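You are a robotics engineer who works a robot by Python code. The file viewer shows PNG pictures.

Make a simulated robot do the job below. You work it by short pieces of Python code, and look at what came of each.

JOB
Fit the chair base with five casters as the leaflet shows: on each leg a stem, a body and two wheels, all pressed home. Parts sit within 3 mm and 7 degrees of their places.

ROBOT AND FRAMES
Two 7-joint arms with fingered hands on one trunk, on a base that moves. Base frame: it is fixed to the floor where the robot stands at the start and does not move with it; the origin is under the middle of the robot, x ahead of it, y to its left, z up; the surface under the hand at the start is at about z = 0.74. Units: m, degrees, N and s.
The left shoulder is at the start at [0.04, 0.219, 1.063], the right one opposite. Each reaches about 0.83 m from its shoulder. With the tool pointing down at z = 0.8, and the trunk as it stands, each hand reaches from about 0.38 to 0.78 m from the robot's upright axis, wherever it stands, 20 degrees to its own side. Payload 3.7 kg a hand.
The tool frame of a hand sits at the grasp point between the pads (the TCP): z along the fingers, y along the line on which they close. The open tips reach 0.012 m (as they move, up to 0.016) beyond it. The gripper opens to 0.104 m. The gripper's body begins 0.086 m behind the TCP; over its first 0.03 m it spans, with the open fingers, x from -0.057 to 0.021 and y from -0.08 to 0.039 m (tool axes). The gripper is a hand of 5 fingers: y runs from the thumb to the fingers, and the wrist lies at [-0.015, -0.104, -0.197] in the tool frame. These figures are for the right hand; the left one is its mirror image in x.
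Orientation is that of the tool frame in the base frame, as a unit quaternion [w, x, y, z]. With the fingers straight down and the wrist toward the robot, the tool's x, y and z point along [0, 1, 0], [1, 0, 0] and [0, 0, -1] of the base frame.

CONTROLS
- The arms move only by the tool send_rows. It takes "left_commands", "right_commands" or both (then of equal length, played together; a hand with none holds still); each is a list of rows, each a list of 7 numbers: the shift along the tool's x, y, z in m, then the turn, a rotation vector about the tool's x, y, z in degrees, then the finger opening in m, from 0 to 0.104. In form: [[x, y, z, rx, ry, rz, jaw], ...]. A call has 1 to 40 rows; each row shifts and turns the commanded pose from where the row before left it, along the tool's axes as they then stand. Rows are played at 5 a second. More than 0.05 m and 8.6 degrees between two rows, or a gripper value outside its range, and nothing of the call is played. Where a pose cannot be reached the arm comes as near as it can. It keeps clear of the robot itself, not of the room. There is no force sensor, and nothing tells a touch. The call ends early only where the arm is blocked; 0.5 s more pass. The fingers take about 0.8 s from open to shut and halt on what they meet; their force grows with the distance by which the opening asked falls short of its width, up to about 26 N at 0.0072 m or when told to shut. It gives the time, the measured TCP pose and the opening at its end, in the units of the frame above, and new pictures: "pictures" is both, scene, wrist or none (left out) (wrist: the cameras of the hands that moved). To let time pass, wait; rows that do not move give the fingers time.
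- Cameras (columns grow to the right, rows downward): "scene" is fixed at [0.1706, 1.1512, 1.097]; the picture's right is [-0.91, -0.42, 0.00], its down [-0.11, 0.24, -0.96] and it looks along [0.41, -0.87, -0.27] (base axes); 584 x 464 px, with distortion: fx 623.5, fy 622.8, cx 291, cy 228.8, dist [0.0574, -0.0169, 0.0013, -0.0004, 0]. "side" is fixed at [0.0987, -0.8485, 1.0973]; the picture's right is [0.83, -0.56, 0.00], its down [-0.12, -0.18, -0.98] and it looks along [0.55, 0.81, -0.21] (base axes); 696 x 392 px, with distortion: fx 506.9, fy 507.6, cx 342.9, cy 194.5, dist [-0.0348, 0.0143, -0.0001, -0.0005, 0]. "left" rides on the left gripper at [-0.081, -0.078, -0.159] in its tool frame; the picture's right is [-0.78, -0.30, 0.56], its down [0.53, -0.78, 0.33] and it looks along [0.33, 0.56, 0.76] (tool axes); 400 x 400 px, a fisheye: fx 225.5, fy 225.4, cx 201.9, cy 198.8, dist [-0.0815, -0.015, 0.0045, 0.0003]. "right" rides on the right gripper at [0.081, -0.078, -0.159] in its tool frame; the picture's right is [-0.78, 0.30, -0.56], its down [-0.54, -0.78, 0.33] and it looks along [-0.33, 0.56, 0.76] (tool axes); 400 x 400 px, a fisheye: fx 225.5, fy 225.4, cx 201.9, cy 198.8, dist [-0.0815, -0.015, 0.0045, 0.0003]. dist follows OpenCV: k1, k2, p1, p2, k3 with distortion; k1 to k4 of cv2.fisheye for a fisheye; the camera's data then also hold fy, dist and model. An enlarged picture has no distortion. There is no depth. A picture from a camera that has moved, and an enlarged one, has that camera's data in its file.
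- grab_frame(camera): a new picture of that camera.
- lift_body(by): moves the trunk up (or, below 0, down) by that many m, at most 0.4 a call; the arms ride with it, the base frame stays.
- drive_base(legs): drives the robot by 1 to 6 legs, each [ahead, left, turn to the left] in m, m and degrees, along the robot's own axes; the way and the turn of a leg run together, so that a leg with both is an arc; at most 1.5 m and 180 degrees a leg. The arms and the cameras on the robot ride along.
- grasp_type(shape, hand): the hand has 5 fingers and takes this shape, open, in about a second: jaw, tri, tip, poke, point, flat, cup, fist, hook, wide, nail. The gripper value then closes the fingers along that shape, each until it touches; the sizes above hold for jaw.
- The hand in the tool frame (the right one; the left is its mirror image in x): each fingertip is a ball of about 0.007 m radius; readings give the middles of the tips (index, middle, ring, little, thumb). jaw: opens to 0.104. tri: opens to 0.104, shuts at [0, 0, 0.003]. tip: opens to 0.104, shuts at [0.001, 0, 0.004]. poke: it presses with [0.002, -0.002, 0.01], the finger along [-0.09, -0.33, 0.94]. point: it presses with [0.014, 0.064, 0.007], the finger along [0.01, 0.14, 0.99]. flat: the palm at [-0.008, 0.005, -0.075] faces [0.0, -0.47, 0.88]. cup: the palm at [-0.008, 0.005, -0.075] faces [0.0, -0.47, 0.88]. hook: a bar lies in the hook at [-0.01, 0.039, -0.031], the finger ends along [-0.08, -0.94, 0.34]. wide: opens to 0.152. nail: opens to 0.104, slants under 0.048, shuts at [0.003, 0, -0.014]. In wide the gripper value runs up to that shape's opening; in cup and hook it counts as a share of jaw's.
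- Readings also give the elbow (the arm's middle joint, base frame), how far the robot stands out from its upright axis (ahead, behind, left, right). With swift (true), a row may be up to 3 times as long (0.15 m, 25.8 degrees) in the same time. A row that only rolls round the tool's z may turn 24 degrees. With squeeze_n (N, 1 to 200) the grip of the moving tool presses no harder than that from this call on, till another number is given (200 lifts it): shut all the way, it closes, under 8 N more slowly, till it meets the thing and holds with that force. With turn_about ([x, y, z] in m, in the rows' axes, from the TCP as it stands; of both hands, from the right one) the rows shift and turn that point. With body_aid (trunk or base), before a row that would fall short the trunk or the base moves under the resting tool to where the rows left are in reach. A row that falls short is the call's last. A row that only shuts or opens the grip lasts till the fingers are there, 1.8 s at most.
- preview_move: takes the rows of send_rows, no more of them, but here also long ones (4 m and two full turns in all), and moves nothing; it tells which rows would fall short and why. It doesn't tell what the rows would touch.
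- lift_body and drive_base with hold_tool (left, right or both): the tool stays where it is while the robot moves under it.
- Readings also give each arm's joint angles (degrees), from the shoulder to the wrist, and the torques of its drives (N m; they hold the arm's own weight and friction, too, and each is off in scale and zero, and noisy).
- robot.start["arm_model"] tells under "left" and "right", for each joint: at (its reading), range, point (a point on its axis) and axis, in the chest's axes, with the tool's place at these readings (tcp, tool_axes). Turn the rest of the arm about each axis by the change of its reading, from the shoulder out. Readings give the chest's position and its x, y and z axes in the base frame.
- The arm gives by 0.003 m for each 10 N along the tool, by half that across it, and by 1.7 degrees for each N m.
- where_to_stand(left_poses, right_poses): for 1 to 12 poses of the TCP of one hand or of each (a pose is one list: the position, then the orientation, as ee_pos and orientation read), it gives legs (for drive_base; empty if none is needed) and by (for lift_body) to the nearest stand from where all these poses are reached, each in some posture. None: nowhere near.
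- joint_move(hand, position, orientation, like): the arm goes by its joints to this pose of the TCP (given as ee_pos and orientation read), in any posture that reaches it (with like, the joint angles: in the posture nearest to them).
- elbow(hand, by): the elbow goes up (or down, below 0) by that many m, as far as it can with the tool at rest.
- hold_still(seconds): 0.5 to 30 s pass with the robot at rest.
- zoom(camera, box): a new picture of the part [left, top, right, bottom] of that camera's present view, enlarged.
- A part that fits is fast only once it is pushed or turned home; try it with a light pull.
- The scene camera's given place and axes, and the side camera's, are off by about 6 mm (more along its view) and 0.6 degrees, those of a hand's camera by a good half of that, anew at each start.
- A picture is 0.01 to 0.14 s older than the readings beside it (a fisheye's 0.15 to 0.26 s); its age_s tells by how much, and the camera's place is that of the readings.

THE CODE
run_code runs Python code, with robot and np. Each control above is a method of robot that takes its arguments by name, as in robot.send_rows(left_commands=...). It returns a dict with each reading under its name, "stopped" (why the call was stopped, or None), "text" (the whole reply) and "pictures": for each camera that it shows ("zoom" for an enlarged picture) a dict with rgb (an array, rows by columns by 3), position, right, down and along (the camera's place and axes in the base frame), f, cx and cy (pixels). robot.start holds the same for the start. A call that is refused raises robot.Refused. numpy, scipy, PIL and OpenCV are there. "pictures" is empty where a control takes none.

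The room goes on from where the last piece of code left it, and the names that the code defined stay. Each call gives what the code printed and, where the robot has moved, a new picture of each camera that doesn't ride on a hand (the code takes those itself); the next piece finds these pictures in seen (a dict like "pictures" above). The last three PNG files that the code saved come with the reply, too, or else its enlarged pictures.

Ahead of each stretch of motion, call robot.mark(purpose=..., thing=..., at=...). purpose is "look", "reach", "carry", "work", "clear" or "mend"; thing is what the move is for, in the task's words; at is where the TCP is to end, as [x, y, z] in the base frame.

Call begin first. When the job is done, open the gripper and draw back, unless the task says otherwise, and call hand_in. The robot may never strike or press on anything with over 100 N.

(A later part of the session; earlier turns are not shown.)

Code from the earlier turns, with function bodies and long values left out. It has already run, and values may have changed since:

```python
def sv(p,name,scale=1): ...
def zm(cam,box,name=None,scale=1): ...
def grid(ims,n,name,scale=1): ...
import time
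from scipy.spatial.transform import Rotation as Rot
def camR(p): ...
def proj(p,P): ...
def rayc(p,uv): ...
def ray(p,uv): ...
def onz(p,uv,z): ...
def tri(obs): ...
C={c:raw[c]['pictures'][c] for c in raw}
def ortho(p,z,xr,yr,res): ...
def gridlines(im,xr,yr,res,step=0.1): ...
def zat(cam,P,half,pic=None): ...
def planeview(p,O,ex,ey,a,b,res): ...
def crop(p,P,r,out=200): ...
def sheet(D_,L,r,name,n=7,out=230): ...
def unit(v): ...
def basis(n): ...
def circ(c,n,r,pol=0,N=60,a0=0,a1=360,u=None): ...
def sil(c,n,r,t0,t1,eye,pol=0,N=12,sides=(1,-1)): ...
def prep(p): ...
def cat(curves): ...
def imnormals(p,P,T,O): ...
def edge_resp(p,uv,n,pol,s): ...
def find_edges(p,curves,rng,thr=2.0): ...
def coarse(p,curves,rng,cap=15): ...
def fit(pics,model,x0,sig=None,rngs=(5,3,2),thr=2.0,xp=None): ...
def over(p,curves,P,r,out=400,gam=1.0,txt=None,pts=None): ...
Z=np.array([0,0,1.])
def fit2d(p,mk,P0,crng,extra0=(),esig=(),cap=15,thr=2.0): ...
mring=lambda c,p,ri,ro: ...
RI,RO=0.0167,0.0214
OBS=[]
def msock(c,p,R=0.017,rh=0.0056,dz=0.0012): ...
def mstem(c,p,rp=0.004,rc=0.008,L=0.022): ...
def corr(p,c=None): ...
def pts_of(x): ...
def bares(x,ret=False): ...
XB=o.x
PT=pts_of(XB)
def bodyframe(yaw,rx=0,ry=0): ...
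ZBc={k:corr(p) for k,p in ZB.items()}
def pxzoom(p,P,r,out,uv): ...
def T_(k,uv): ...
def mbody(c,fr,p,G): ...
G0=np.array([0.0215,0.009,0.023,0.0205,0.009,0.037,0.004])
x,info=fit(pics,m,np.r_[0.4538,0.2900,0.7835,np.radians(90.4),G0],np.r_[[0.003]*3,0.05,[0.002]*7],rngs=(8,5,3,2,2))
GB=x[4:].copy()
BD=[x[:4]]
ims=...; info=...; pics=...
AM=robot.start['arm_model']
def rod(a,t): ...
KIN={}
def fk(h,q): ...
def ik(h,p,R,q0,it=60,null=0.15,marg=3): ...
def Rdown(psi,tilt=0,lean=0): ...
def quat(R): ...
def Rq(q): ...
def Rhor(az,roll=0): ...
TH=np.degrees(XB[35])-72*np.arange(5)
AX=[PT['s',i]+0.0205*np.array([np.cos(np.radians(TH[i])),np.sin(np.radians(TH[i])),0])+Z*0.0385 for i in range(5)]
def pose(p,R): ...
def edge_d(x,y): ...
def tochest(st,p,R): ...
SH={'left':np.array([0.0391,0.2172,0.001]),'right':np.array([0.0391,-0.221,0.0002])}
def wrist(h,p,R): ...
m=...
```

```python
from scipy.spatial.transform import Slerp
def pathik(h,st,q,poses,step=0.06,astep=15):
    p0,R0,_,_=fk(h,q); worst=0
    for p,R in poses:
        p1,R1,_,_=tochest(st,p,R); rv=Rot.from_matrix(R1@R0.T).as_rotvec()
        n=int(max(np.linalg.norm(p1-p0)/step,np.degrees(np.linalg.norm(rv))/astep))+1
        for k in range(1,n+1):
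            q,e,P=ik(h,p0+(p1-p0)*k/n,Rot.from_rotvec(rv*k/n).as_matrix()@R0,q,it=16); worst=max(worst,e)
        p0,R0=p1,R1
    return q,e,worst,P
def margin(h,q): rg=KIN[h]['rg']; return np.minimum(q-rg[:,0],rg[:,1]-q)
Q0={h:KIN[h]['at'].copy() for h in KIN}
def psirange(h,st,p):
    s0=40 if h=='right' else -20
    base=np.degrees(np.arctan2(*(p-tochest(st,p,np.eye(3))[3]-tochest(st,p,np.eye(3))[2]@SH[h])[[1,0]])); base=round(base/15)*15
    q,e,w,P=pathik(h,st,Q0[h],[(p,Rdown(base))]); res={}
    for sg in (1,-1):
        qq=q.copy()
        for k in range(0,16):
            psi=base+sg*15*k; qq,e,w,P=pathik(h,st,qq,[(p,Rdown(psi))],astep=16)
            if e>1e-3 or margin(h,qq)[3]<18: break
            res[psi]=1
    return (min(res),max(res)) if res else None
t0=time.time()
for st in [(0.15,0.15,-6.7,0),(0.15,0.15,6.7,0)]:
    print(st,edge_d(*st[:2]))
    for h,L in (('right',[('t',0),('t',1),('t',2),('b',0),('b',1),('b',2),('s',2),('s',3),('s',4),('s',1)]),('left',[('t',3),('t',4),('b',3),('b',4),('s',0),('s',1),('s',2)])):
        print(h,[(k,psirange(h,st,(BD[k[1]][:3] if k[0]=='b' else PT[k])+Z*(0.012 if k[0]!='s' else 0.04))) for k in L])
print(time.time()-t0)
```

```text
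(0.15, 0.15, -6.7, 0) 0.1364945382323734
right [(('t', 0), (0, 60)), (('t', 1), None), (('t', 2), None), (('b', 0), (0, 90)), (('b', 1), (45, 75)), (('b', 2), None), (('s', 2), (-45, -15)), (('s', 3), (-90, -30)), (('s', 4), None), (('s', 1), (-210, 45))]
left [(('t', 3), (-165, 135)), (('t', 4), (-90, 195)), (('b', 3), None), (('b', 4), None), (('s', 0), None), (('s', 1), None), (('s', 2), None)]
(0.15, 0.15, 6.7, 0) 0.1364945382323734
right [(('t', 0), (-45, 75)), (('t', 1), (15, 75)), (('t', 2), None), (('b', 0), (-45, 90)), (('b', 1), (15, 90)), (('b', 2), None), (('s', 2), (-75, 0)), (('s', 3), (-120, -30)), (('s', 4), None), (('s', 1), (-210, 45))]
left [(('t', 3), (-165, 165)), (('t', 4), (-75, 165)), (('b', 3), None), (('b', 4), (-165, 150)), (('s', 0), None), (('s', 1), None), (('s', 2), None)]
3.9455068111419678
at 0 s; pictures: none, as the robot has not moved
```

```python
def ikall(h,st,p,R,n=24,seed=0):
    rs=np.random.RandomState(seed); rg=KIN[h]['rg']; pc,Rc,RR,o=tochest(st,p,R); out=[]
    for i in range(n):
        q0=rg[:,0]+(rg[:,1]-rg[:,0])*(0.1+0.8*rs.rand(7)); q,e,P=ik(h,pc,Rc,q0,it=80)
        if e<1e-3 and not any(abs(q-o_[0]).max()<25 for o_ in out): out.append((q,RR@P[3]+o))
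    return out
st=(0.15,0.15,0,0)
for h,p,psi in (('left',PT['s',0]+Z*.04,-60),('left',BD[3][:3]+Z*.012,0),('right',PT['s',4]+Z*.04,-45),('left',PT['t',3]+Z*.012,0),('right',PT['t',0]+Z*.012,40)):
    print(h,p,psi)
    for q,el in ikall(h,st,p,Rdown(psi)): print('   ',q.round(0),margin(h,q).min().round(0),el.round(2))
def rowsfor(p0,R0,p1,R1,jaw): return [*map(float,R0.T@(p1-p0)),*map(float,np.degrees(Rot.from_matrix(R0.T@R1).as_rotvec())),jaw]
s=robot.start
r=robot.preview_move(left_commands=[rowsfor(np.array(s['left_ee_pos']),Rq(s['left_orientation']),PT['t',1]+Z*0.012,Rdown(0),0.04)]); print(r)
```

```text
left [ 0.36   -0.0788  0.8167] -60
    [  94.  -18. -101.  111. -128.   67.  -99.] 5.0 [0.48 0.25 1.08]
    [ 45. -18. -78. 111.  23. -99.  41.] 5.0 [0.4  0.25 0.85]
left [0.4506 0.5907 0.7956] 0
    [ -11.   27.   49.  131. -129.  101.  168.] 4.0 [0.15 0.53 0.79]
    [ 78.  -6.  98. 131. 137. 111.  61.] 4.0 [0.5  0.36 0.99]
    [  50.  115.  -79.  131. -119.   26. -143.] 13.0 [0.1  0.66 1.14]
    [-20.  34.  48. 131.  56. -92.  -6.] 13.0 [0.11 0.56 0.82]
    [  93.   -3.  108.  131.  -52.  -99. -130.] 13.0 [0.51 0.37 1.07]
    [ -54.   54.   54.  131. -115.   63. -169.] 3.0 [0.06 0.64 0.95]
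    [149.  32. 132. 131. 115.  38.  13.] 13.0 [0.33 0.55 1.28]
    [ 11. 124. -57. 131.  14. -11.  94.] 13.0 [0.17 0.64 1.22]
    [107.   3. 116. 131. 121.  86.  41.] 13.0 [0.49 0.4  1.15]
right [ 0.3982 -0.3855  0.8167] -45
    [ 59.   1.  84. 132. 149. 105. 111.] 10.0 [ 0.46 -0.1   0.9 ]
    [  69.  124.  -90.  132. -131.   52. -107.] 12.0 [ 0.04 -0.34  1.12]
    [-25.  35.  58. 132.  37. -99.  25.] 12.0 [ 0.09 -0.26  0.83]
    [ 83.   2.  97. 132. -43. -89. -90.] 12.0 [ 0.5  -0.1   1.02]
    [  57.    1.   84.  132.  -30. -106.  -67.] 9.0 [ 0.46 -0.1   0.89]
    [ -48.   45.   62.  132. -135.   84. -138.] 12.0 [ 0.04 -0.31  0.91]
    [ 17. 131. -65. 132.  29. -29. 114.] 12.0 [ 0.14 -0.32  1.25]
    [ 117.   11.  113.  132.  -50.  -61. -116.] 12.0 [ 0.47 -0.15  1.19]
    [106.   7. 109. 132. 131.  70.  72.] 12.0 [ 0.49 -0.13  1.14]
    [ 124.  132. -116.  132.   47.  -79.   47.] 12.0 [ 0.03 -0.32  0.94]
left [0.5689 0.6233 0.7827] 0
    [  14.   25.   36.  107. -146.  100.  157.] 15.0 [0.27 0.52 0.79]
    [ 64.  -7.  81. 107. 152. 103.  93.] 12.0 [0.47 0.35 0.92]
    [  61.   94.  -78.  107. -107.   37. -157.] 15.0 [0.19 0.69 1.07]
    [  8.  33.  31. 107.  41. -94. -15.] 21.0 [0.24 0.55 0.81]
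    [ 77.  -8.  93. 107. -39. -95. -99.] 15.0 [0.5  0.35 0.99]
    [ -24.  121.  -21.  107. -120.    5. -121.] 26.0 [0.27 0.64 1.2 ]
    [ -32.   79.   25.  107. -111.   50. -164.] 8.0 [0.18 0.68 1.01]
    [-16. 111. -20. 107.  75. -16.  36.] 36.0 [0.24 0.67 1.16]
    [  30.    9.   50.  107.   11. -109.  -46.] 6.0 [0.36 0.43 0.8 ]
    [ 99.  -2. 115. 107. 125.  77.  64.] 21.0 [0.5  0.38 1.11]
    [-27. 126. -22. 107. -17.  -3. 140.] 21.0 [0.29 0.63 1.21]
    [-18.  69.  20. 107.  64. -60.  11.] 37.0 [0.17 0.67 0.95]
    [123.  15. 136. 107. 111.  50.  48.] 11.0 [0.45 0.46 1.21]
right [0.571  0.3222 0.7827] 40
    [  95.   -3. -110.   93. -124.   53. -106.] 20.0 [ 0.5  -0.03  1.08]
    [ 41. -11. -55.  93.  15. -89.  24.] 12.0 [0.4  0.01 0.84]
{'stopped': None, 'text': 'every row is in reach\nleft fingertips at the last pose, as now bent (base frame): [[0.629, 0.416, 0.781], [0.63, 0.433, 0.781], [0.631, 0.45, 0.785], [0.628, 0.465, 0.804], [0.512, 0.422, 0.782]]', 'every row is in reach': '', 'left fingertips at the last pose, as now bent (base frame)': [[0.629, 0.416, 0.781], [0.63, 0.433, 0.781], [0.631, 0.45, 0.785], [0.628, 0.465, 0.804], [0.512, 0.422, 0.782]], 'pictures': {}}
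at 0 s; pictures: scene, side
```

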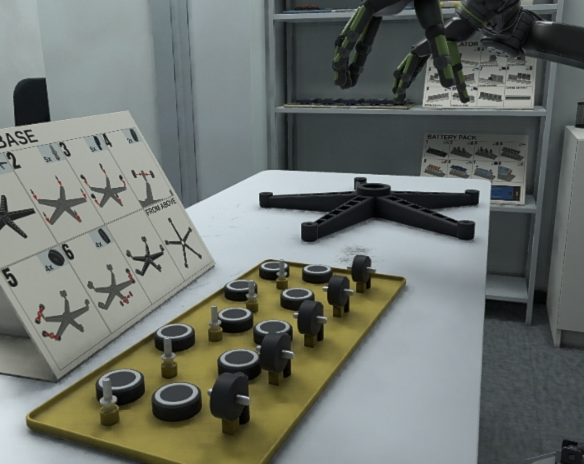

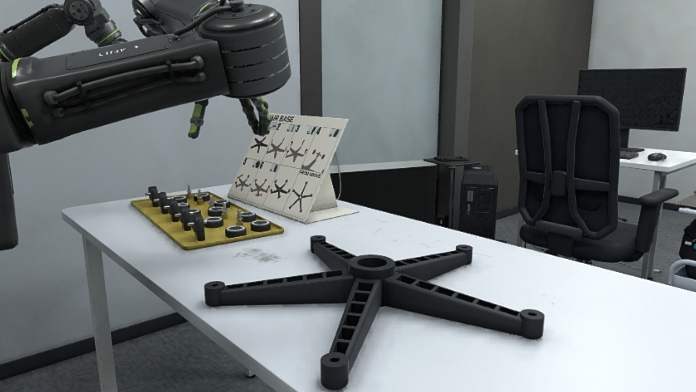

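```python
xr,yr=(-0.9,0.9),(-1.7,1.6)
zl=zm('left',[150,280,390,400]); zr=zm('right',[130,280,330,400])
sv(np.vstack([gridlines(ortho(C[c],0.0,xr,yr,0.003),xr,yr,0.003,0.2) for c in ('left','right')]),'a.png',1.2)
grid([zm('left',[170,330,240,400]),zm('left',[230,330,300,400]),zm('left',[200,280,320,400]),zm('right',[230,320,310,400]),zm('left',[0,150,120,270]),zm('left',[40,260,160,380])],3,'b.png',1.3)
grid([zm('side',[40,200,240,392]),zm('scene',[430,250,584,464])],2,'c.png',1.2)
```

```text
at 0 s; pictures: a.png, b.png, c.png
```

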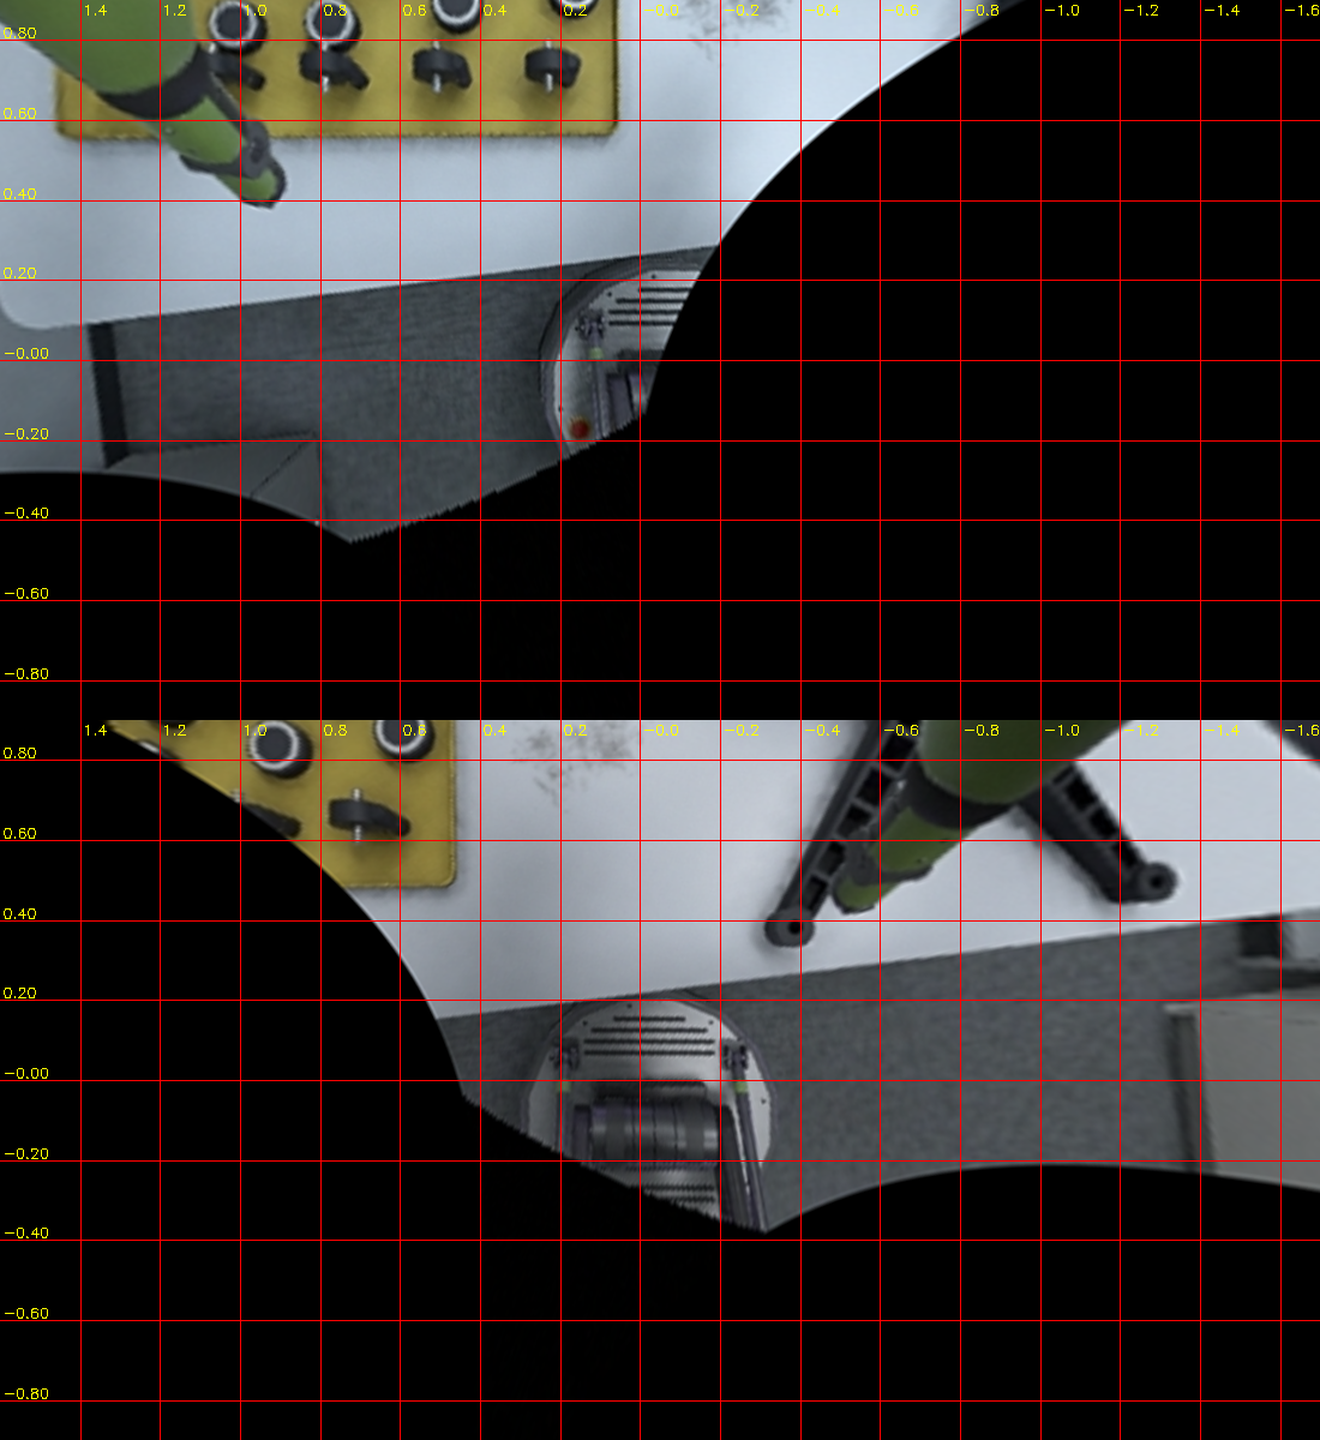

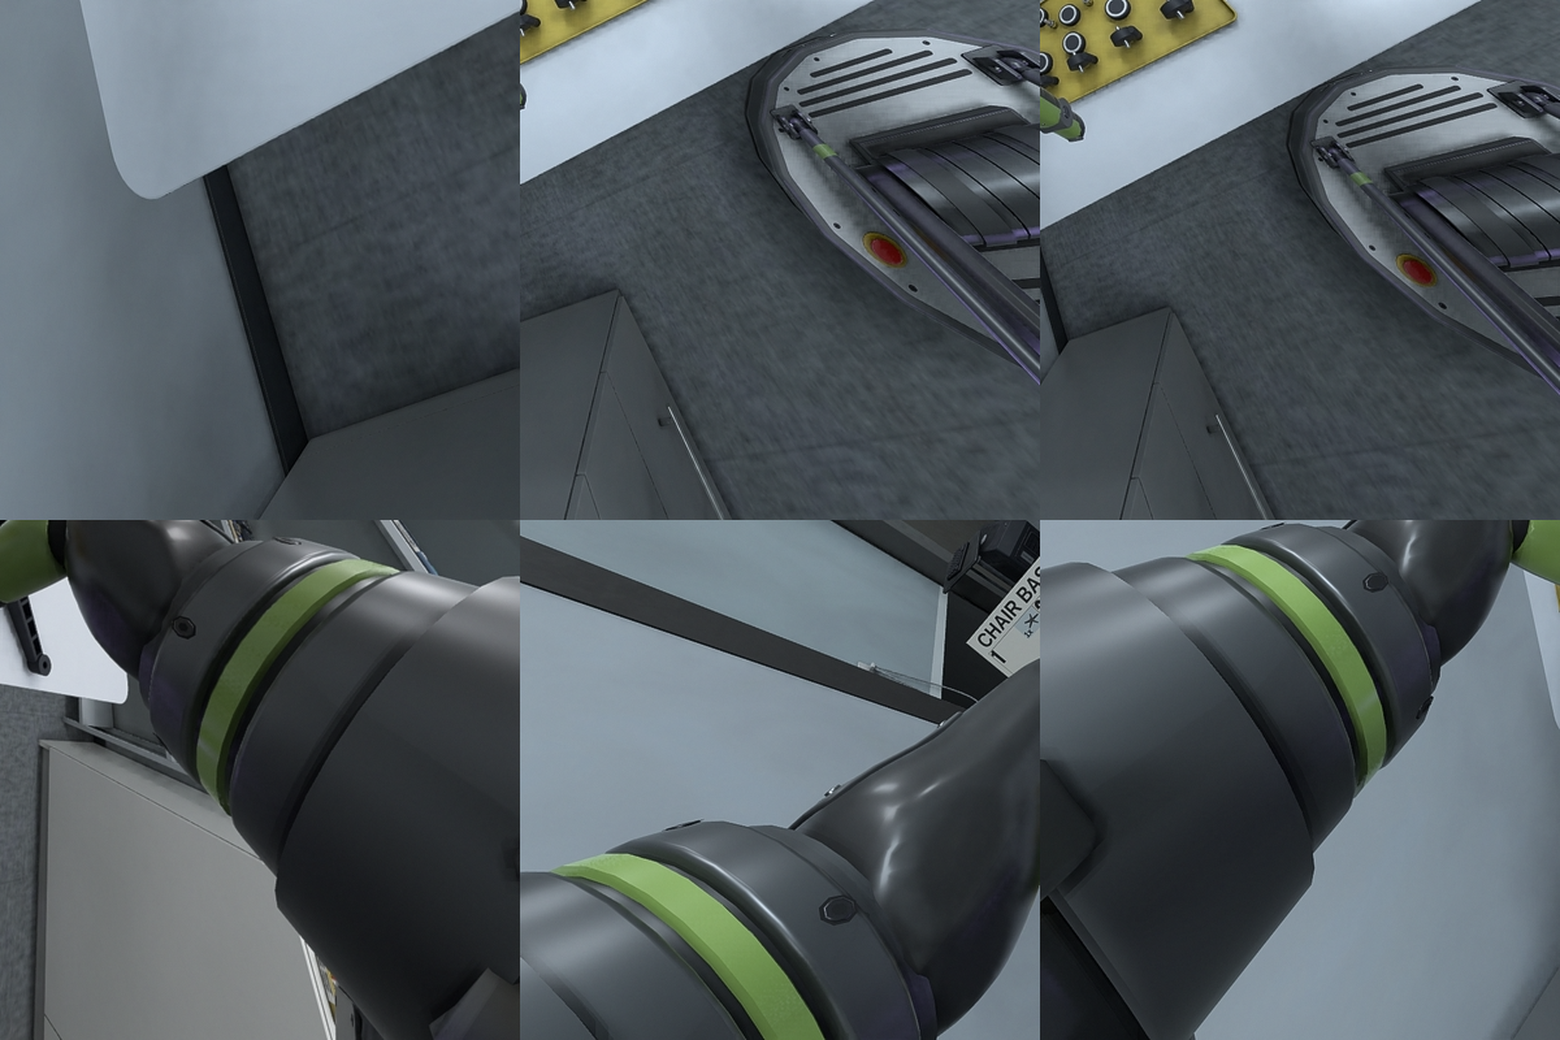

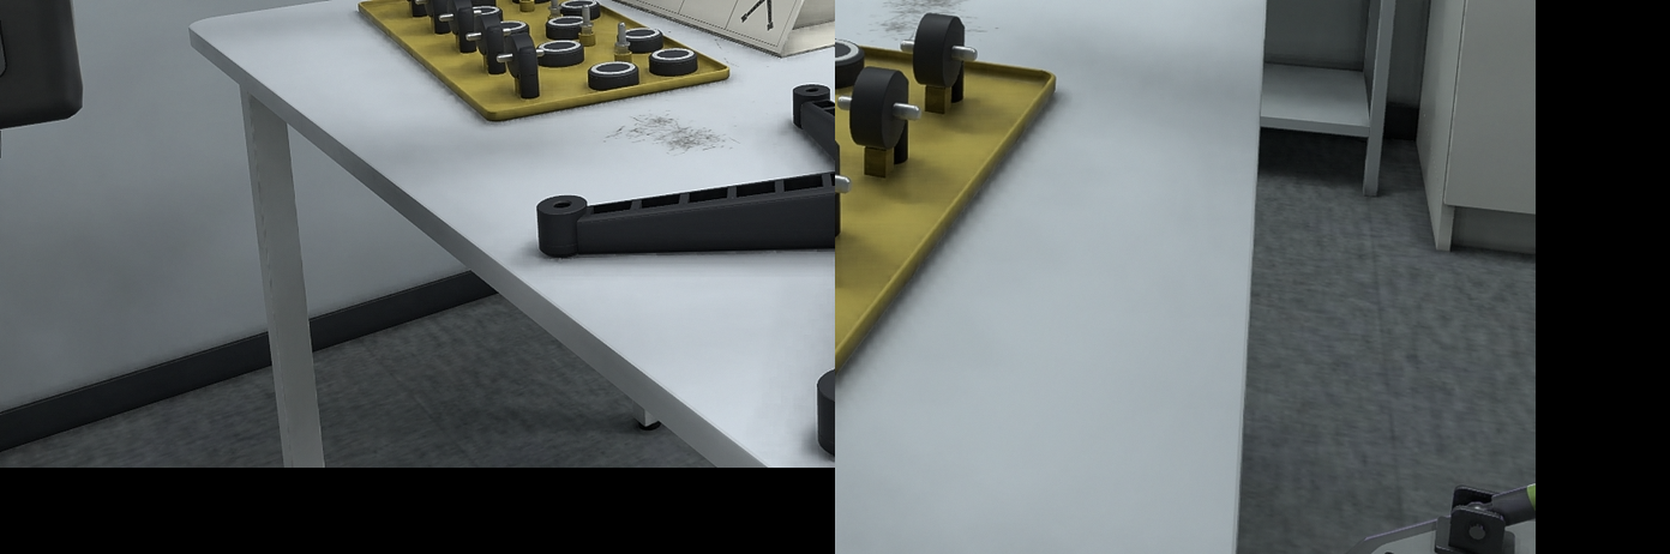

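```python
HANDS=('left','right')
ST=dict(robot.start); JAW={'left':0.104,'right':0.104}; LOG=[]
def upd(r):
    for k,v in r.items():
        if k not in ('pictures',): ST[k]=v
    if r.get('stopped'): print('STOPPED:',r['stopped'])
    return r
def meas(h): return np.array(ST[h+'_ee_pos']),Rq(ST[h+'_orientation'])
def tipsprev(h,row):
    r=robot.preview_move(**{h+'_commands':[row]}); k=[k for k in r if 'fingertips' in k]
    return (np.array(r[k[0]]) if k else None),r
for row in ([0,0,0,0,0,0,0.104],[1,0,0,0,0,0,0.104],[0,1,0,0,0,0,0.104],[0,0,1,0,0,0,0.104]):
    t,r=tipsprev('right',row); print(r['text'])
print(ST['right_fingertips'],meas('right'))
```

```text
every row is in reach
right fingertips at the last pose, as now bent (base frame): [[0.483, 0.002, 1.015], [0.484, -0.015, 1.014], [0.484, -0.032, 1.018], [0.482, -0.047, 1.037], [0.366, -0.004, 1.016]]
right hand would fall short: row 1 (row 1: joint 2 at its end (1 is at the shoulder); short by 0.774 m and 0.0 degrees; no clear posture reaches the last pose from here; with body_aid the robot looks for a place from which the rows are in reach)
right fingertips at the last pose, as now bent (base frame): [[0.483, 1.002, 1.016], [0.484, 0.985, 1.015], [0.484, 0.968, 1.019], [0.482, 0.953, 1.038], [0.366, 0.996, 1.017]]
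right hand would fall short: row 1 (row 1: the arm is stretched; short by 0.723 m and 0.0 degrees; no clear posture reaches the last pose from here; with body_aid the robot looks for a place from which the rows are in reach)
right fingertips at the last pose, as now bent (base frame): [[1.483, 0.002, 1.014], [1.484, -0.015, 1.013], [1.484, -0.032, 1.017], [1.482, -0.047, 1.036], [1.366, -0.004, 1.015]]
right hand would fall short: row 1 (row 1: joint 5 at its end (1 is at the shoulder); short by 0.344 m and 0.0 degrees; no clear posture reaches the last pose from here; it does with the base 0.318 m ahead and 0.318 to the left and the trunk moved by -0.3; with body_aid the robot looks for a place from which the rows are in reach)
right fingertips at the last pose, as now bent (base frame): [[0.482, 0.002, 0.015], [0.483, -0.015, 0.014], [0.483, -0.032, 0.018], [0.481, -0.047, 0.037], [0.365, -0.004, 0.016]]
[[0.0064, 0.0577, 0.0026], [-0.0111, 0.0583, 0.0043], [-0.0287, 0.0592, -0.001], [-0.0438, 0.0568, -0.0191], [0.0004, -0.0593, 0.002]] (array([ 0.4262, -0.0035,  1.0181]), array([[ 0.    ,  1.    , -0.0028],
       [ 1.    ,  0.    ,  0.    ],
       [ 0.    , -0.0028, -1.    ]]))
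at 0 s; pictures: scene, side
```

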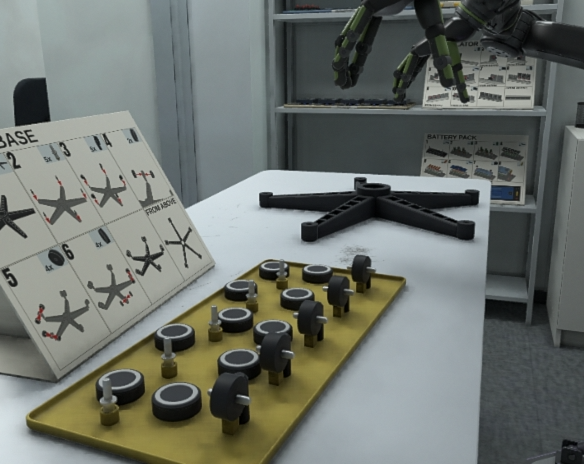

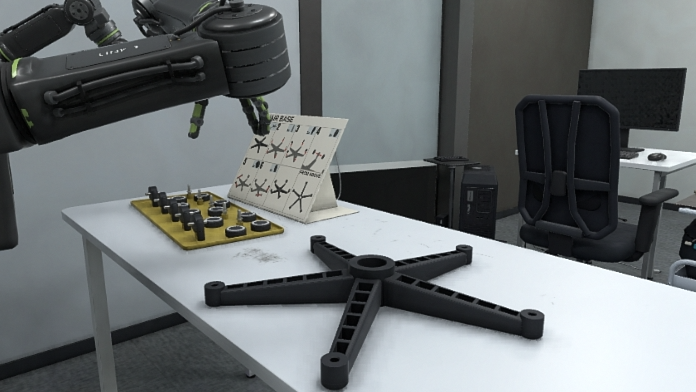

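```python
def getcmd(h):
    T=np.array(ST[h+'_fingertips']); rs=np.random.RandomState(1); A=[];B=[]
    for i in range(6):
        d=rs.uniform(-0.002,0.002,3)
        if i>=3: d[i-3]+=1.0
        t,_=tipsprev(h,[*map(float,d),0,0,0,float(JAW[h])]); A.append(T+d); B.append(t)
    A=np.vstack(A);B=np.vstack(B); R=Rot.align_vectors(B-B.mean(0),A-A.mean(0))[0].as_matrix(); return B.mean(0)-R@A.mean(0),R
CMD={h:getcmd(h) for h in HANDS}
for h in HANDS: print(CMD[h][0],CMD[h][0]-meas(h)[0],np.degrees(Rot.from_matrix(CMD[h][1]@meas(h)[1].T).as_rotvec()))
def seq(h,st,L,q=None,verbose=True):
    q=Q0[h].copy() if q is None else q; out=[]
    for name,p,Rs in L:
        q,e,w,P=pathik(h,st,q,[(p,R) for R in Rs]); _,_,RR,o=tochest(st,p,np.eye(3))
        out.append((name,e,w,margin(h,q).min()))
        if verbose: print('  %-8s'%name,q.round(0),'e %.3f worst %.3f'%(e,w),'marg',margin(h,q).min().round(0),'elb',(RR@P[3]+o).round(2),'reach %.3f'%np.linalg.norm(P[5]-P[1]))
    return q,out
def D(*ps): return [Rdown(p) for p in ps]
SK=[PT['s',i] for i in range(5)]; TK=[PT['t',i] for i in range(5)]
for st in [(0.1,0.3,10,0),(0.1,0.27,15,0)]:
    print(st,edge_d(*st[:2]))
    seq('right',st,[('t0',TK[0]+Z*.012,D(20)),('B',SK[1]+Z*.03,D(0)),('t1',TK[1]+Z*.012,D(30)),('A',SK[0]+Z*.03,D(60)),('t2',TK[2]+Z*.012,D(45)),('E',SK[4]+Z*.03,D(-50)),('t3',TK[3]+Z*.012,D(55)),
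      ('b0',BD[0][:3]+Z*.012,D(0)),('bA',AX[0]+Z*.012,D(61)),('b1',BD[1][:3]+Z*.012,D(0)),('bB',AX[1]+Z*.012,D(-11)),('b2',BD[2][:3]+Z*.012,D(0)),('b3',BD[3][:3]+Z*.012,D(0)),('b0r',BD[0][:3]+Z*.012,D(-90,-180)),('b1r',BD[1][:3]+Z*.012,D(-180)),('bE',AX[4]+Z*.012,D(-47))])
```

```text
[0.3765 0.4012 1.0652] [-0.0002 -0.0015  0.0012] [ 0.1467 -0.1611 -0.1141]
[ 0.4256 -0.0038  1.0181] [-0.0006 -0.0003  0.    ] [ 0.0202 -0.0995  0.0056]
(0.1, 0.3, 10, 0) 0.16871896722939422
  t0       [  89.   32. -105.  115. -136.   70.  -95.] e 0.000 worst 0.000 marg 28.0 elb [ 0.48 -0.01  1.05] reach 0.361
  B        [  88.   72.  -99.  114. -128.   60. -116.] e 0.000 worst 0.000 marg 30.0 elb [ 0.34 -0.18  1.05] reach 0.367
  t1       [  85.   18. -100.  102. -133.   67. -104.] e 0.000 worst 0.000 marg 31.0 elb [0.49 0.07 1.03] reach 0.417
  A        [  -4.  138.  -68.  127. -145.  -38. -154.] e 0.000 worst 0.013 marg 9.0 elb [ 0.24 -0.13  1.28] reach 0.310
  t2       [ -63.  144.   54.  124. -137.   31.  -95.] e 0.207 worst 0.207 marg 3.0 elb [ 0.45 -0.04  1.17] reach 0.323
  E        [ -50.   47.   74.   97. -130.   73. -156.] e 0.000 worst 0.027 marg 16.0 elb [ 0.07 -0.18  0.93] reach 0.435
  t3       [  82.  -16.  -96.   53. -113.   50. -147.] e 0.000 worst 0.031 marg 7.0 elb [0.45 0.25 1.02] reach 0.563
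  b0       [  96.   24. -112.  137. -131.   95.  -52.] e 0.000 worst 0.000 marg 7.0 elb [0.49 0.03 1.08] reach 0.261
  bA       [  -3.  143.  -71.  131. -146.  -40. -156.] e 0.000 worst 0.076 marg 4.0 elb [ 0.23 -0.11  1.3 ] reach 0.291
  b1       [  83.    8.  -98.  120. -132.  105.  -60.] e 0.000 worst 0.081 marg 10.0 elb [0.49 0.12 1.02] reach 0.339
  bB       [  97.   65. -106.  115. -128.   70. -100.] e 0.000 worst 0.000 marg 29.0 elb [ 0.37 -0.16  1.07] reach 0.364
  b2       [  97.  -12. -108.   99. -118.   90.  -55.] e 0.000 worst 0.000 marg 11.0 elb [0.46 0.22 1.09] reach 0.426
  b3       [  81.  -20.  -96.   76. -129.  101.  -68.] e 0.067 worst 0.067 marg 3.0 elb [0.44 0.27 1.01] reach 0.506
  b0r      [  96.   23. -111.   95.  -49.   81.   71.] e 0.000 worst 0.000 marg 34.0 elb [0.49 0.04 1.09] reach 0.442
  b1r      [  91.    7. -105.   79.  -49.   84.   74.] e 0.000 worst 0.000 marg 30.0 elb [0.49 0.13 1.06] reach 0.498
  bE       [  61.  127.  -92.   94.  -97.   32. -143.] e 0.000 worst 0.000 marg 20.0 elb [ 0.07 -0.2   1.15] reach 0.444
(0.1, 0.27, 15, 0) 0.17220456802383316
  t0       [  90.   33. -106.  116. -136.   72.  -90.] e 0.000 worst 0.000 marg 28.0 elb [ 0.5  -0.01  1.05] reach 0.358
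  B        [  88.   76. -100.  119. -131.   64. -110.] e 0.000 worst 0.000 marg 25.0 elb [ 0.37 -0.2   1.05] reach 0.347
  t1       [  85.   18. -100.  101. -133.   69. -101.] e 0.000 worst 0.000 marg 31.0 elb [0.51 0.07 1.03] reach 0.419
  A        [   2.  139.  -77.  133. -143.  -34. -159.] e 0.000 worst 0.031 marg 8.0 elb [ 0.25 -0.15  1.29] reach 0.282
  t2       [ -63.  144.   54.  122. -137.   32.  -92.] e 0.203 worst 0.203 marg 3.0 elb [ 0.47 -0.04  1.17] reach 0.329
  E        [ -52.   39.   79.  104. -132.   76. -155.] e 0.000 worst 0.042 marg 14.0 elb [ 0.07 -0.18  0.91] reach 0.408
  t3       [  83.  -15.  -96.   50. -113.   50. -146.] e 0.000 worst 0.049 marg 8.0 elb [0.46 0.25 1.02] reach 0.570
  b0       [  97.   21. -113.  136. -128.   96.  -47.] e 0.000 worst 0.000 marg 8.0 elb [0.51 0.05 1.09] reach 0.266
  bA       [   6.  144.  -80.  137. -148.  -36. -156.] e 0.000 worst 0.092 marg 3.0 elb [ 0.23 -0.13  1.31] reach 0.263
  b1       [  88.    7. -102.  118. -127.  103.  -54.] e 0.000 worst 0.094 marg 12.0 elb [0.51 0.13 1.05] reach 0.349
  bB       [  99.   68. -109.  119. -129.   73.  -95.] e 0.000 worst 0.000 marg 25.0 elb [ 0.4  -0.18  1.08] reach 0.346
  b2       [  97.  -12. -109.   96. -116.   90.  -54.] e 0.000 worst 0.000 marg 11.0 elb [0.47 0.23 1.09] reach 0.440
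  b3       [  79.  -20.  -94.   71. -132.  102.  -69.] e 0.063 worst 0.063 marg 3.0 elb [0.44 0.27 1.01] reach 0.520
  b0r      [  95.   26. -110.   96.  -50.   79.   75.] e 0.000 worst 0.000 marg 36.0 elb [0.51 0.03 1.08] reach 0.438
  b1r      [  91.    9. -104.   78.  -49.   83.   77.] e 0.000 worst 0.000 marg 32.0 elb [0.51 0.12 1.06] reach 0.499
  bE       [  47.  135.  -95.  101.  -97.   18. -132.] e 0.000 worst 0.013 marg 12.0 elb [ 0.11 -0.2   1.2 ] reach 0.417
at 0 s; pictures: scene, side
```

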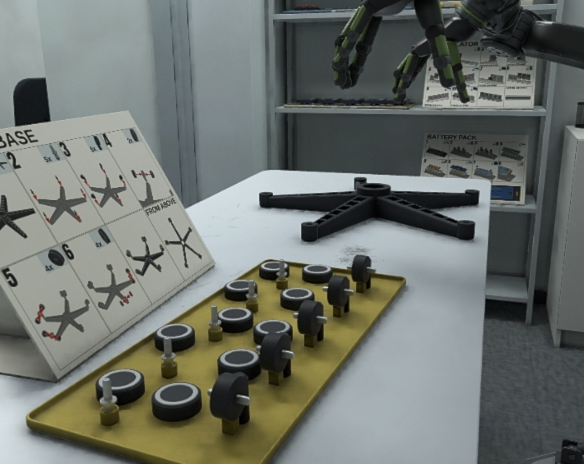

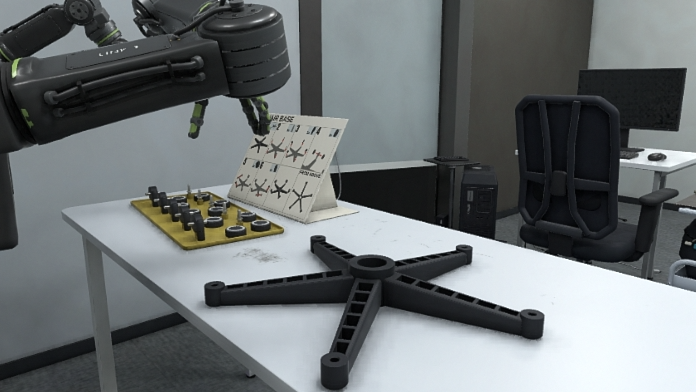

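```python
def Rb(psi,lean): return Rdown(psi,0,lean)
print(Rb(0,20)[:,2], Rb(0,-20)[:,2])
for st in [(0.04,0.38,8,0),(0.02,0.38,5,0.0)]:
    print(st,edge_d(*st[:2]))
    seq('right',st,[('t0',TK[0]+Z*.012,D(10)),('B',SK[1]+Z*.03,D(0)),('t1',TK[1]+Z*.012,D(20)),('A',SK[0]+Z*.03,D(20)),('t2',TK[2]+Z*.012,D(25)),('E',SK[4]+Z*.03,D(-45)),('t3',TK[3]+Z*.012,D(35)),
      ('b0',BD[0][:3]+Z*.012,[Rb(0,20)]),('bB',AX[1]+Z*.012,[Rb(-11,20)]),('b1',BD[1][:3]+Z*.012,[Rb(0,20)]),('bA',AX[0]+Z*.012,[Rb(61,20)]),('b2',BD[2][:3]+Z*.012,[Rb(0,20)]),('b3',BD[3][:3]+Z*.012,[Rb(0,20)]),('b0r',BD[0][:3]+Z*.012,[Rb(-90,0),Rb(-180,-20)]),('b1r',BD[1][:3]+Z*.012,[Rb(-180,-20)]),('bE',AX[4]+Z*.012,[Rb(-47,-20)])])
    seq('left',st,[('t4',TK[4]+Z*.012,D(0)),('b4',BD[4][:3]+Z*.012,[Rb(0,20)])])
st=(0.19,-0.24,-7,0); print(edge_d(*st[:2]))
seq('left',st,[('C',SK[2]+Z*.03,D(-10)),('bC',AX[2]+Z*.012,[Rb(-83,20)])])
seq('right',st,[('D',SK[3]+Z*.03,D(0)),('bD',AX[3]+Z*.012,[Rb(-80,20),Rb(-155,20)])]);
```

```text
[ 0.      0.342  -0.9397] [ 0.     -0.342  -0.9397]
(0.04, 0.38, 8, 0) 0.2190069513406157
  t0       [  88.   40. -103.  108. -134.   66. -101.] e 0.000 worst 0.000 marg 30.0 elb [0.39 0.02 1.05] reach 0.390
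  B        [  88.   69.  -98.   93. -116.   50. -137.] e 0.000 worst 0.000 marg 35.0 elb [ 0.28 -0.1   1.05] reach 0.450
  t1       [  85.   26.  -99.   99. -132.   65. -107.] e 0.000 worst 0.000 marg 32.0 elb [0.42 0.09 1.03] reach 0.429
  A        [  -5.  135.  -65.  120. -117.  -27. -145.] e 0.000 worst 0.000 marg 12.0 elb [ 0.17 -0.06  1.27] reach 0.341
  t2       [  76.   10.  -87.   83. -136.   70. -118.] e 0.000 worst 0.000 marg 28.0 elb [0.42 0.18 0.99] reach 0.482
  E        [  59.  106.  -86.   66.  -82.   34. -163.] e 0.000 worst 0.000 marg 9.0 elb [ 0.1  -0.15  1.1 ] reach 0.535
  t3       [  83.   -8.  -96.   61. -122.   56. -127.] e 0.000 worst 0.000 marg 15.0 elb [0.41 0.27 1.02] reach 0.547
  b0       [  77.   62.  -97.  138. -148.   65.  -76.] e 0.000 worst 0.000 marg 6.0 elb [ 0.31 -0.08  1.02] reach 0.257
  bB       [  80.   73.  -87.   93. -108.   44. -127.] e 0.000 worst 0.000 marg 45.0 elb [ 0.26 -0.11  1.04] reach 0.448
  b1       [  71.   40.  -90.  131. -149.   81.  -71.] e 0.000 worst 0.000 marg 13.0 elb [0.38 0.02 0.98] reach 0.289
  bA       [ -31.  135.  -51.   93. -154.  -71. -127.] e 0.000 worst 0.055 marg 10.0 elb [ 0.26 -0.05  1.24] reach 0.450
  b2       [ -63.  144.   51.  132. -138.   47.  -48.] e 0.120 worst 0.120 marg 3.0 elb [0.37 0.03 1.17] reach 0.286
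  b3       [ -63.  144.   55.  132. -139.   45.  -46.] e 0.202 worst 0.202 marg 3.0 elb [0.37 0.03 1.17] reach 0.284
  b0r      [-63. 144.  38.  98. -26.  68.  26.] e 0.032 worst 0.094 marg 3.0 elb [0.37 0.03 1.17] reach 0.429
  b1r      [-63. 144.  46. 106. -28.  59.  36.] e 0.091 worst 0.091 marg 3.0 elb [0.37 0.03 1.17] reach 0.400
  bE       [   5.  112.  -54.   72.  -96.   31. -138.] e 0.000 worst 0.000 marg 34.0 elb [ 0.15 -0.13  1.17] reach 0.517
  t4       [-63. 140.  31.  94.  68. -23.  66.] e 0.000 worst 0.000 marg 3.0 elb [0.25 0.83 1.16] reach 0.445
  b4       [-58. 140.  32. 127.  41. -60.  90.] e 0.000 worst 0.000 marg 7.0 elb [0.24 0.83 1.18] reach 0.309
(0.02, 0.38, 5, 0.0) 0.2388679245283019
  t0       [  88.   35. -102.  101. -131.   63. -105.] e 0.000 worst 0.000 marg 33.0 elb [0.36 0.02 1.05] reach 0.420
  B        [  89.   61.  -99.   85. -112.   49. -141.] e 0.000 worst 0.000 marg 31.0 elb [ 0.27 -0.09  1.05] reach 0.478
  t1       [  86.   21. -100.   91. -129.   61. -112.] e 0.000 worst 0.000 marg 35.0 elb [0.39 0.1  1.04] reach 0.457
  A        [ -11.  135.  -54.  117. -118.  -24. -140.] e 0.000 worst 0.000 marg 12.0 elb [ 0.15 -0.07  1.27] reach 0.354
  t2       [  77.    5.  -87.   75. -133.   66. -123.] e 0.000 worst 0.000 marg 28.0 elb [0.39 0.19 0.99] reach 0.509
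  E        [  63.   98.  -83.   62.  -89.   39. -161.] e 0.000 worst 0.000 marg 11.0 elb [ 0.09 -0.15  1.07] reach 0.545
  t3       [  83.  -14.  -97.   49. -117.   52. -136.] e 0.000 worst 0.000 marg 9.0 elb [0.37 0.29 1.02] reach 0.572
  b0       [  79.   57.  -97.  132. -144.   62.  -80.] e 0.000 worst 0.000 marg 12.0 elb [ 0.28 -0.07  1.02] reach 0.287
  bB       [  83.   64.  -90.   85. -105.   43. -130.] e 0.000 worst 0.000 marg 42.0 elb [ 0.26 -0.1   1.04] reach 0.476
  b1       [  74.   37.  -91.  125. -146.   76.  -73.] e 0.000 worst 0.000 marg 18.0 elb [0.35 0.02 0.99] reach 0.317
  bA       [ -35.  135.  -41.   88. -155.  -71. -121.] e 0.000 worst 0.111 marg 9.0 elb [ 0.24 -0.05  1.23] reach 0.466
  b2       [ -63.  144.   52.  129. -137.   43.  -52.] e 0.134 worst 0.134 marg 3.0 elb [0.33 0.01 1.17] reach 0.297
  b3       [ -63.  144.   56.  133. -144.   42.  -43.] e 0.220 worst 0.220 marg 3.0 elb [0.33 0.01 1.17] reach 0.282
  b0r      [-63. 144.  41.  97. -28.  69.  25.] e 0.059 worst 0.112 marg 3.0 elb [0.33 0.01 1.17] reach 0.434
  b1r      [-63. 144.  48. 105. -29.  60.  34.] e 0.116 worst 0.116 marg 3.0 elb [0.33 0.01 1.17] reach 0.404
  bE       [  -5.  107.  -34.   67. -101.   39. -140.] e 0.000 worst 0.000 marg 32.0 elb [ 0.13 -0.14  1.14] reach 0.530
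  t4       [-63. 139.  30.  92.  71. -22.  63.] e 0.000 worst 0.000 marg 3.0 elb [0.25 0.82 1.16] reach 0.453
  b4       [-57. 138.  30. 125.  42. -59.  89.] e 0.000 worst 0.000 marg 9.0 elb [0.23 0.82 1.18] reach 0.317
0.14208540218470705
  C        [-63. 144.  43.  95.  68. -32.  72.] e 0.084 worst 0.084 marg 3.0 elb [0.52 0.12 1.17] reach 0.443
  bC       [-63. 144.  40.  84. 152. -21. -78.] e 0.078 worst 0.078 marg 3.0 elb [0.52 0.12 1.17] reach 0.480
  D        [  89.   42. -100.  106. -128.   63. -112.] e 0.000 worst 0.000 marg 36.0 elb [ 0.42 -0.69  1.05] reach 0.400
  bD       [  96.   -2. -124.   42.  -73.  112.   12.] e 0.000 worst 0.000 marg 3.0 elb [ 0.52 -0.47  1.08] reach 0.583
at 0 s; pictures: none, as the robot has not moved
```

```python
def basepose():
    c=np.array(ST['chest position']); ax=np.array(ST['chest axes']); return np.array([c[0],c[1]-0.002,np.degrees(np.arctan2(ax[0][1],ax[0][0]))])
def leg_to(cur,tgt):
    a=np.radians(cur[2]); d=np.array([[np.cos(a),np.sin(a)],[-np.sin(a),np.cos(a)]])@(np.array(tgt[:2])-cur[:2]); th=np.radians(tgt[2]-cur[2])
    if abs(th)>1e-4: d=np.linalg.solve(np.array([[np.sin(th),-(1-np.cos(th))],[1-np.cos(th),np.sin(th)]])/th,d)
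    return [round(float(d[0]),4),round(float(d[1]),4),round(float(np.degrees(th)),2)]
def show(*hs):
    for h in hs or HANDS:
        p,R=meas(h); print(h,'p',p,'p-cmd mm',((p-CMD[h][0])*1000).round(1),'rot',np.degrees(Rot.from_matrix(R@CMD[h][1].T).as_rotvec()).round(2),'gap',ST[h+'_finger_gap'],'q',ST[h+'_joint angles'],'elb',ST[h+'_elbow'])
    print('t',ST['time_s'],'base',basepose(),ST['robot x, y, heading'],'chest z',ST['chest position'][2],'out',ST['stands out'])
def drive(*tgts,**kw):
    cur=basepose(); legs=[]
    for t in tgts: legs.append(leg_to(cur,t)); cur=np.array(t,float)
    r=upd(robot.drive_base(legs=legs,**kw))
    for h in HANDS: CMD[h]=getcmd(h)
    return r
def fl(p): return [round(float(v),4) for v in p]
robot.mark(purpose='reach',thing='stem',at=fl(TK[0]+Z*0.012))
r=drive((0.03,0.38,5)); print(r['text']); show()
r=upd(robot.grasp_type(shape='tri',hand='right')); print(ST['right_fingertips'],ST['right_finger_gap']); show('right')
```

```text
time_s: 3.3
left_ee_pos: [0.3723, 0.816, 1.0637]
left_orientation: [0.0, 0.677, 0.736, -0.001]
left_finger_gap: 0.1037
left_shape: jaw
left_fingertips: [[-0.006, 0.0575, 0.0031], [0.0117, 0.0587, 0.0043], [0.0282, 0.0603, -0.0003], [0.0434, 0.057, -0.0191], [0.0001, -0.0593, 0.0026]]
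left_joint angles: [16.6, 98.9, 18.5, 114.5, 96.8, -84.7, 27.2]
left_joint torques: [5.09, 13.25, 6.74, -1.29, -0.32, 0.54, 0.0]
left_elbow: [0.0272, 0.9185, 1.1191]
right_ee_pos: [0.455, 0.4169, 1.0176]
right_orientation: [0.0, 0.677, 0.736, -0.001]
right_finger_gap: 0.1036
right_shape: jaw
right_fingertips: [[0.0064, 0.0577, 0.0026], [-0.0111, 0.0583, 0.0043], [-0.0287, 0.0592, -0.001], [-0.0438, 0.0568, -0.0191], [0.0004, -0.0593, 0.002]]
right_joint angles: [102.4, 18.4, -72.7, 111.5, -109.0, 106.3, -93.2]
right_joint torques: [13.71, 0.19, 7.35, -2.98, -1.2, -0.21, 0.06]
right_elbow: [0.3902, 0.1142, 1.1358]
trunk travel left (down, up): [-0.3, 0.171]
robot x, y, heading: [0.032, 0.3827, 4.7]
stands out: [0.502, 0.399, 0.603, 0.363]
chest position: [0.0311, 0.386, 1.0614]
chest axes: [[0.9966, 0.0827, -0.0008], [-0.0827, 0.9966, -0.0017], [0.0006, 0.0018, 1.0]]
left p [0.3723 0.816  1.0637] p-cmd mm [ 0.2  0.  -1.8] rot [0.01 0.02 0.02] gap 0.1037 q [16.6, 98.9, 18.5, 114.5, 96.8, -84.7, 27.2] elb [0.0272, 0.9185, 1.1191]
right p [0.455  0.4169 1.0176] p-cmd mm [ 0.8  0.8 -0.9] rot [-0.01 -0.01  0.04] gap 0.1036 q [102.4, 18.4, -72.7, 111.5, -109.0, 106.3, -93.2] elb [0.3902, 0.1142, 1.1358]
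t 3.3 base [0.0311 0.384  4.7437] [0.032, 0.3827, 4.7] chest z 1.0614 out [0.502, 0.399, 0.603, 0.363]
[[0.0092, 0.058, 0.0029], [-0.0084, 0.0595, 0.0036], [-0.0255, -0.0079, -0.0504], [-0.0374, -0.0083, -0.0559], [0.0004, -0.0593, 0.002]] 0.1021
right p [0.455  0.417  1.0175] p-cmd mm [ 0.8  0.9 -1. ] rot [-0.1   0.06  0.04] gap 0.1021 q [102.4, 18.4, -72.7, 111.5, -109.0, 106.3, -93.2] elb [0.3915, 0.1109, 1.1333]
t 4.2 base [0.0312 0.384  4.7437] [0.032, 0.3827, 4.7] chest z 1.0614 out [0.502, 0.399, 0.603, 0.363]
at 4 s; pictures: scene, side
```

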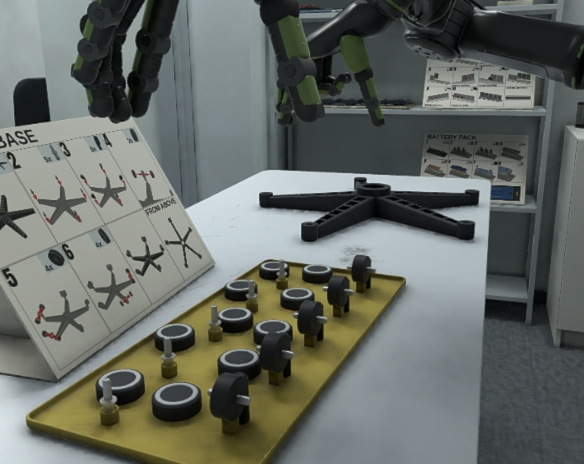

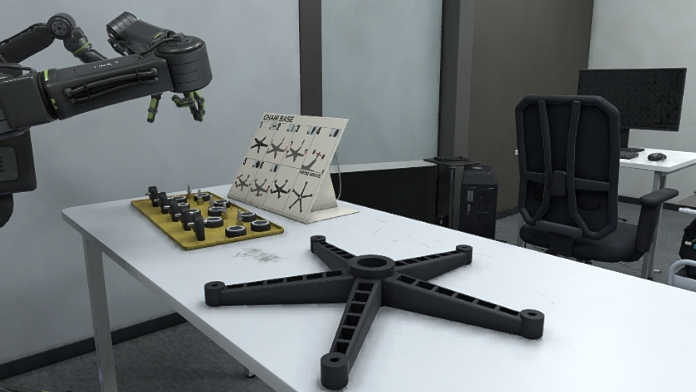

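```python
VID=[0]
for p,k,uv in OBS: p['vid']=(p['cam'],0) if p['cam'] in HANDS else None
def view(cam):
    p=robot.grab_frame(camera=cam)['pictures'][cam]; p['cam']=cam; VID[0]+=1; p['vid']=(cam,VID[0]) if cam in HANDS else None
    q=corr(p); return q
def zv(v,P,half=None):
    cam=v['cam']; half=half or {'left':22,'right':22,'scene':48,'side':57}[cam]
    z=zat(cam,P,half,v); z['cam']=cam; z['vid']=v['vid']; z['nom']=v['nom']
    for k in ('position','right','down','along'): z[k]=v[k]
    return z
def inview(v,P,m=12,maxang=52):
    d=unit(P-v['position']); u,w=proj(v,P)[0]; H,W=v['rgb'].shape[:2]
    return d@v['along']>np.cos(np.radians(maxang)) and m<u<W-m and m<w<H-m
def halffor(v,P,r): return max(20,r*v['f']/np.linalg.norm(P-v['position'])*1.0) if v['cam'] in HANDS else None
mring0=lambda c,p:[circ(c,Z,RI,1),circ(c,Z,RO,-1)]
msock0=lambda c,p: msock(c,p,0.0168,0.0057,0.0013)
mstem0=lambda c,p: mstem(c,p,0.004,0.008,0.022)
GONE=set()
def observe(v,keys=None,add=True,crng=25):
    out=[];ims=[]
    for k in keys or [k for k in PT if k not in GONE]:
        P0=PT[k]
        if not inview(v,P0): continue
        z=zv(v,P0,halffor(v,P0,0.032)); mk={'w':mring0,'s':msock0,'t':mstem0}[k[0]]
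        P,e,info,cv=fit2d(z,mk,P0,crng,cap=15 if k[0]=='w' else 7,thr=2 if k[0]=='w' else 1.2)
        ok=info['n']>0.86*info['tot'] and info['med']<0.42 and np.linalg.norm(P-P0)<0.006
        ims.append(over(z,cv,P,0.03,200,0.8,txt='%s%d %s'%(k[0],k[1],'ok' if ok else 'NO')))
        if ok: out.append((z,k,proj(z,P)[0])); out[-1][0]['dP']=P-P0
    if add: OBS.extend([({kk:vv for kk,vv in z.items() if kk not in ('g','gl','rgb')},k,uv) for z,k,uv in out])
    return out,ims
ims=[]
for h in HANDS:
    v=view(h); o,im=observe(v); ims+=im
    for z,k,uv in o: print(h,k,(z['dP']*1000).round(1))
grid(ims,8,'a.png')
grid([zm('side',[0,60,180,300]),robot.grab_frame(camera='right')['pictures']['right']],2,'b.png',1.2)
```

```text
left ('w', 4) [0.7 0.8 0.9]
left ('w', 5) [0.7 0.4 0.7]
left ('w', 6) [0.8 0.8 1. ]
left ('w', 7) [0.8 0.4 0.7]
left ('w', 8) [0.8 0.3 0.7]
left ('w', 9) [0.8 0.1 0.6]
left ('t', 2) [1.  0.5 0.9]
left ('t', 3) [ 0.9 -0.1  0.5]
left ('t', 4) [ 0.9 -0.   0.6]
right ('w', 0) [-1.5 -1.6 -0.5]
right ('w', 2) [-1.5 -1.5 -0.6]
right ('w', 3) [-1.4 -1.2 -0.6]
right ('w', 4) [-1.3 -1.4 -0.5]
right ('w', 5) [-1.3 -1.6 -0.4]
right ('w', 6) [-1.3 -1.2 -0.5]
right ('w', 7) [-1.1 -1.4 -0.4]
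right ('w', 8) [-1.2 -1.9 -0.2]
right ('w', 9) [-1.1 -1.8 -0.2]
right ('t', 0) [-1.4 -1.5 -0.5]
right ('t', 2) [-1.1 -1.3 -0.4]
right ('t', 3) [-1.3 -2.  -0.3]
right ('t', 4) [-1.2 -2.1 -0.1]
right ('s', 0) [-2.4 -1.9 -1.1]
at 4 s; pictures: a.png, b.png
```

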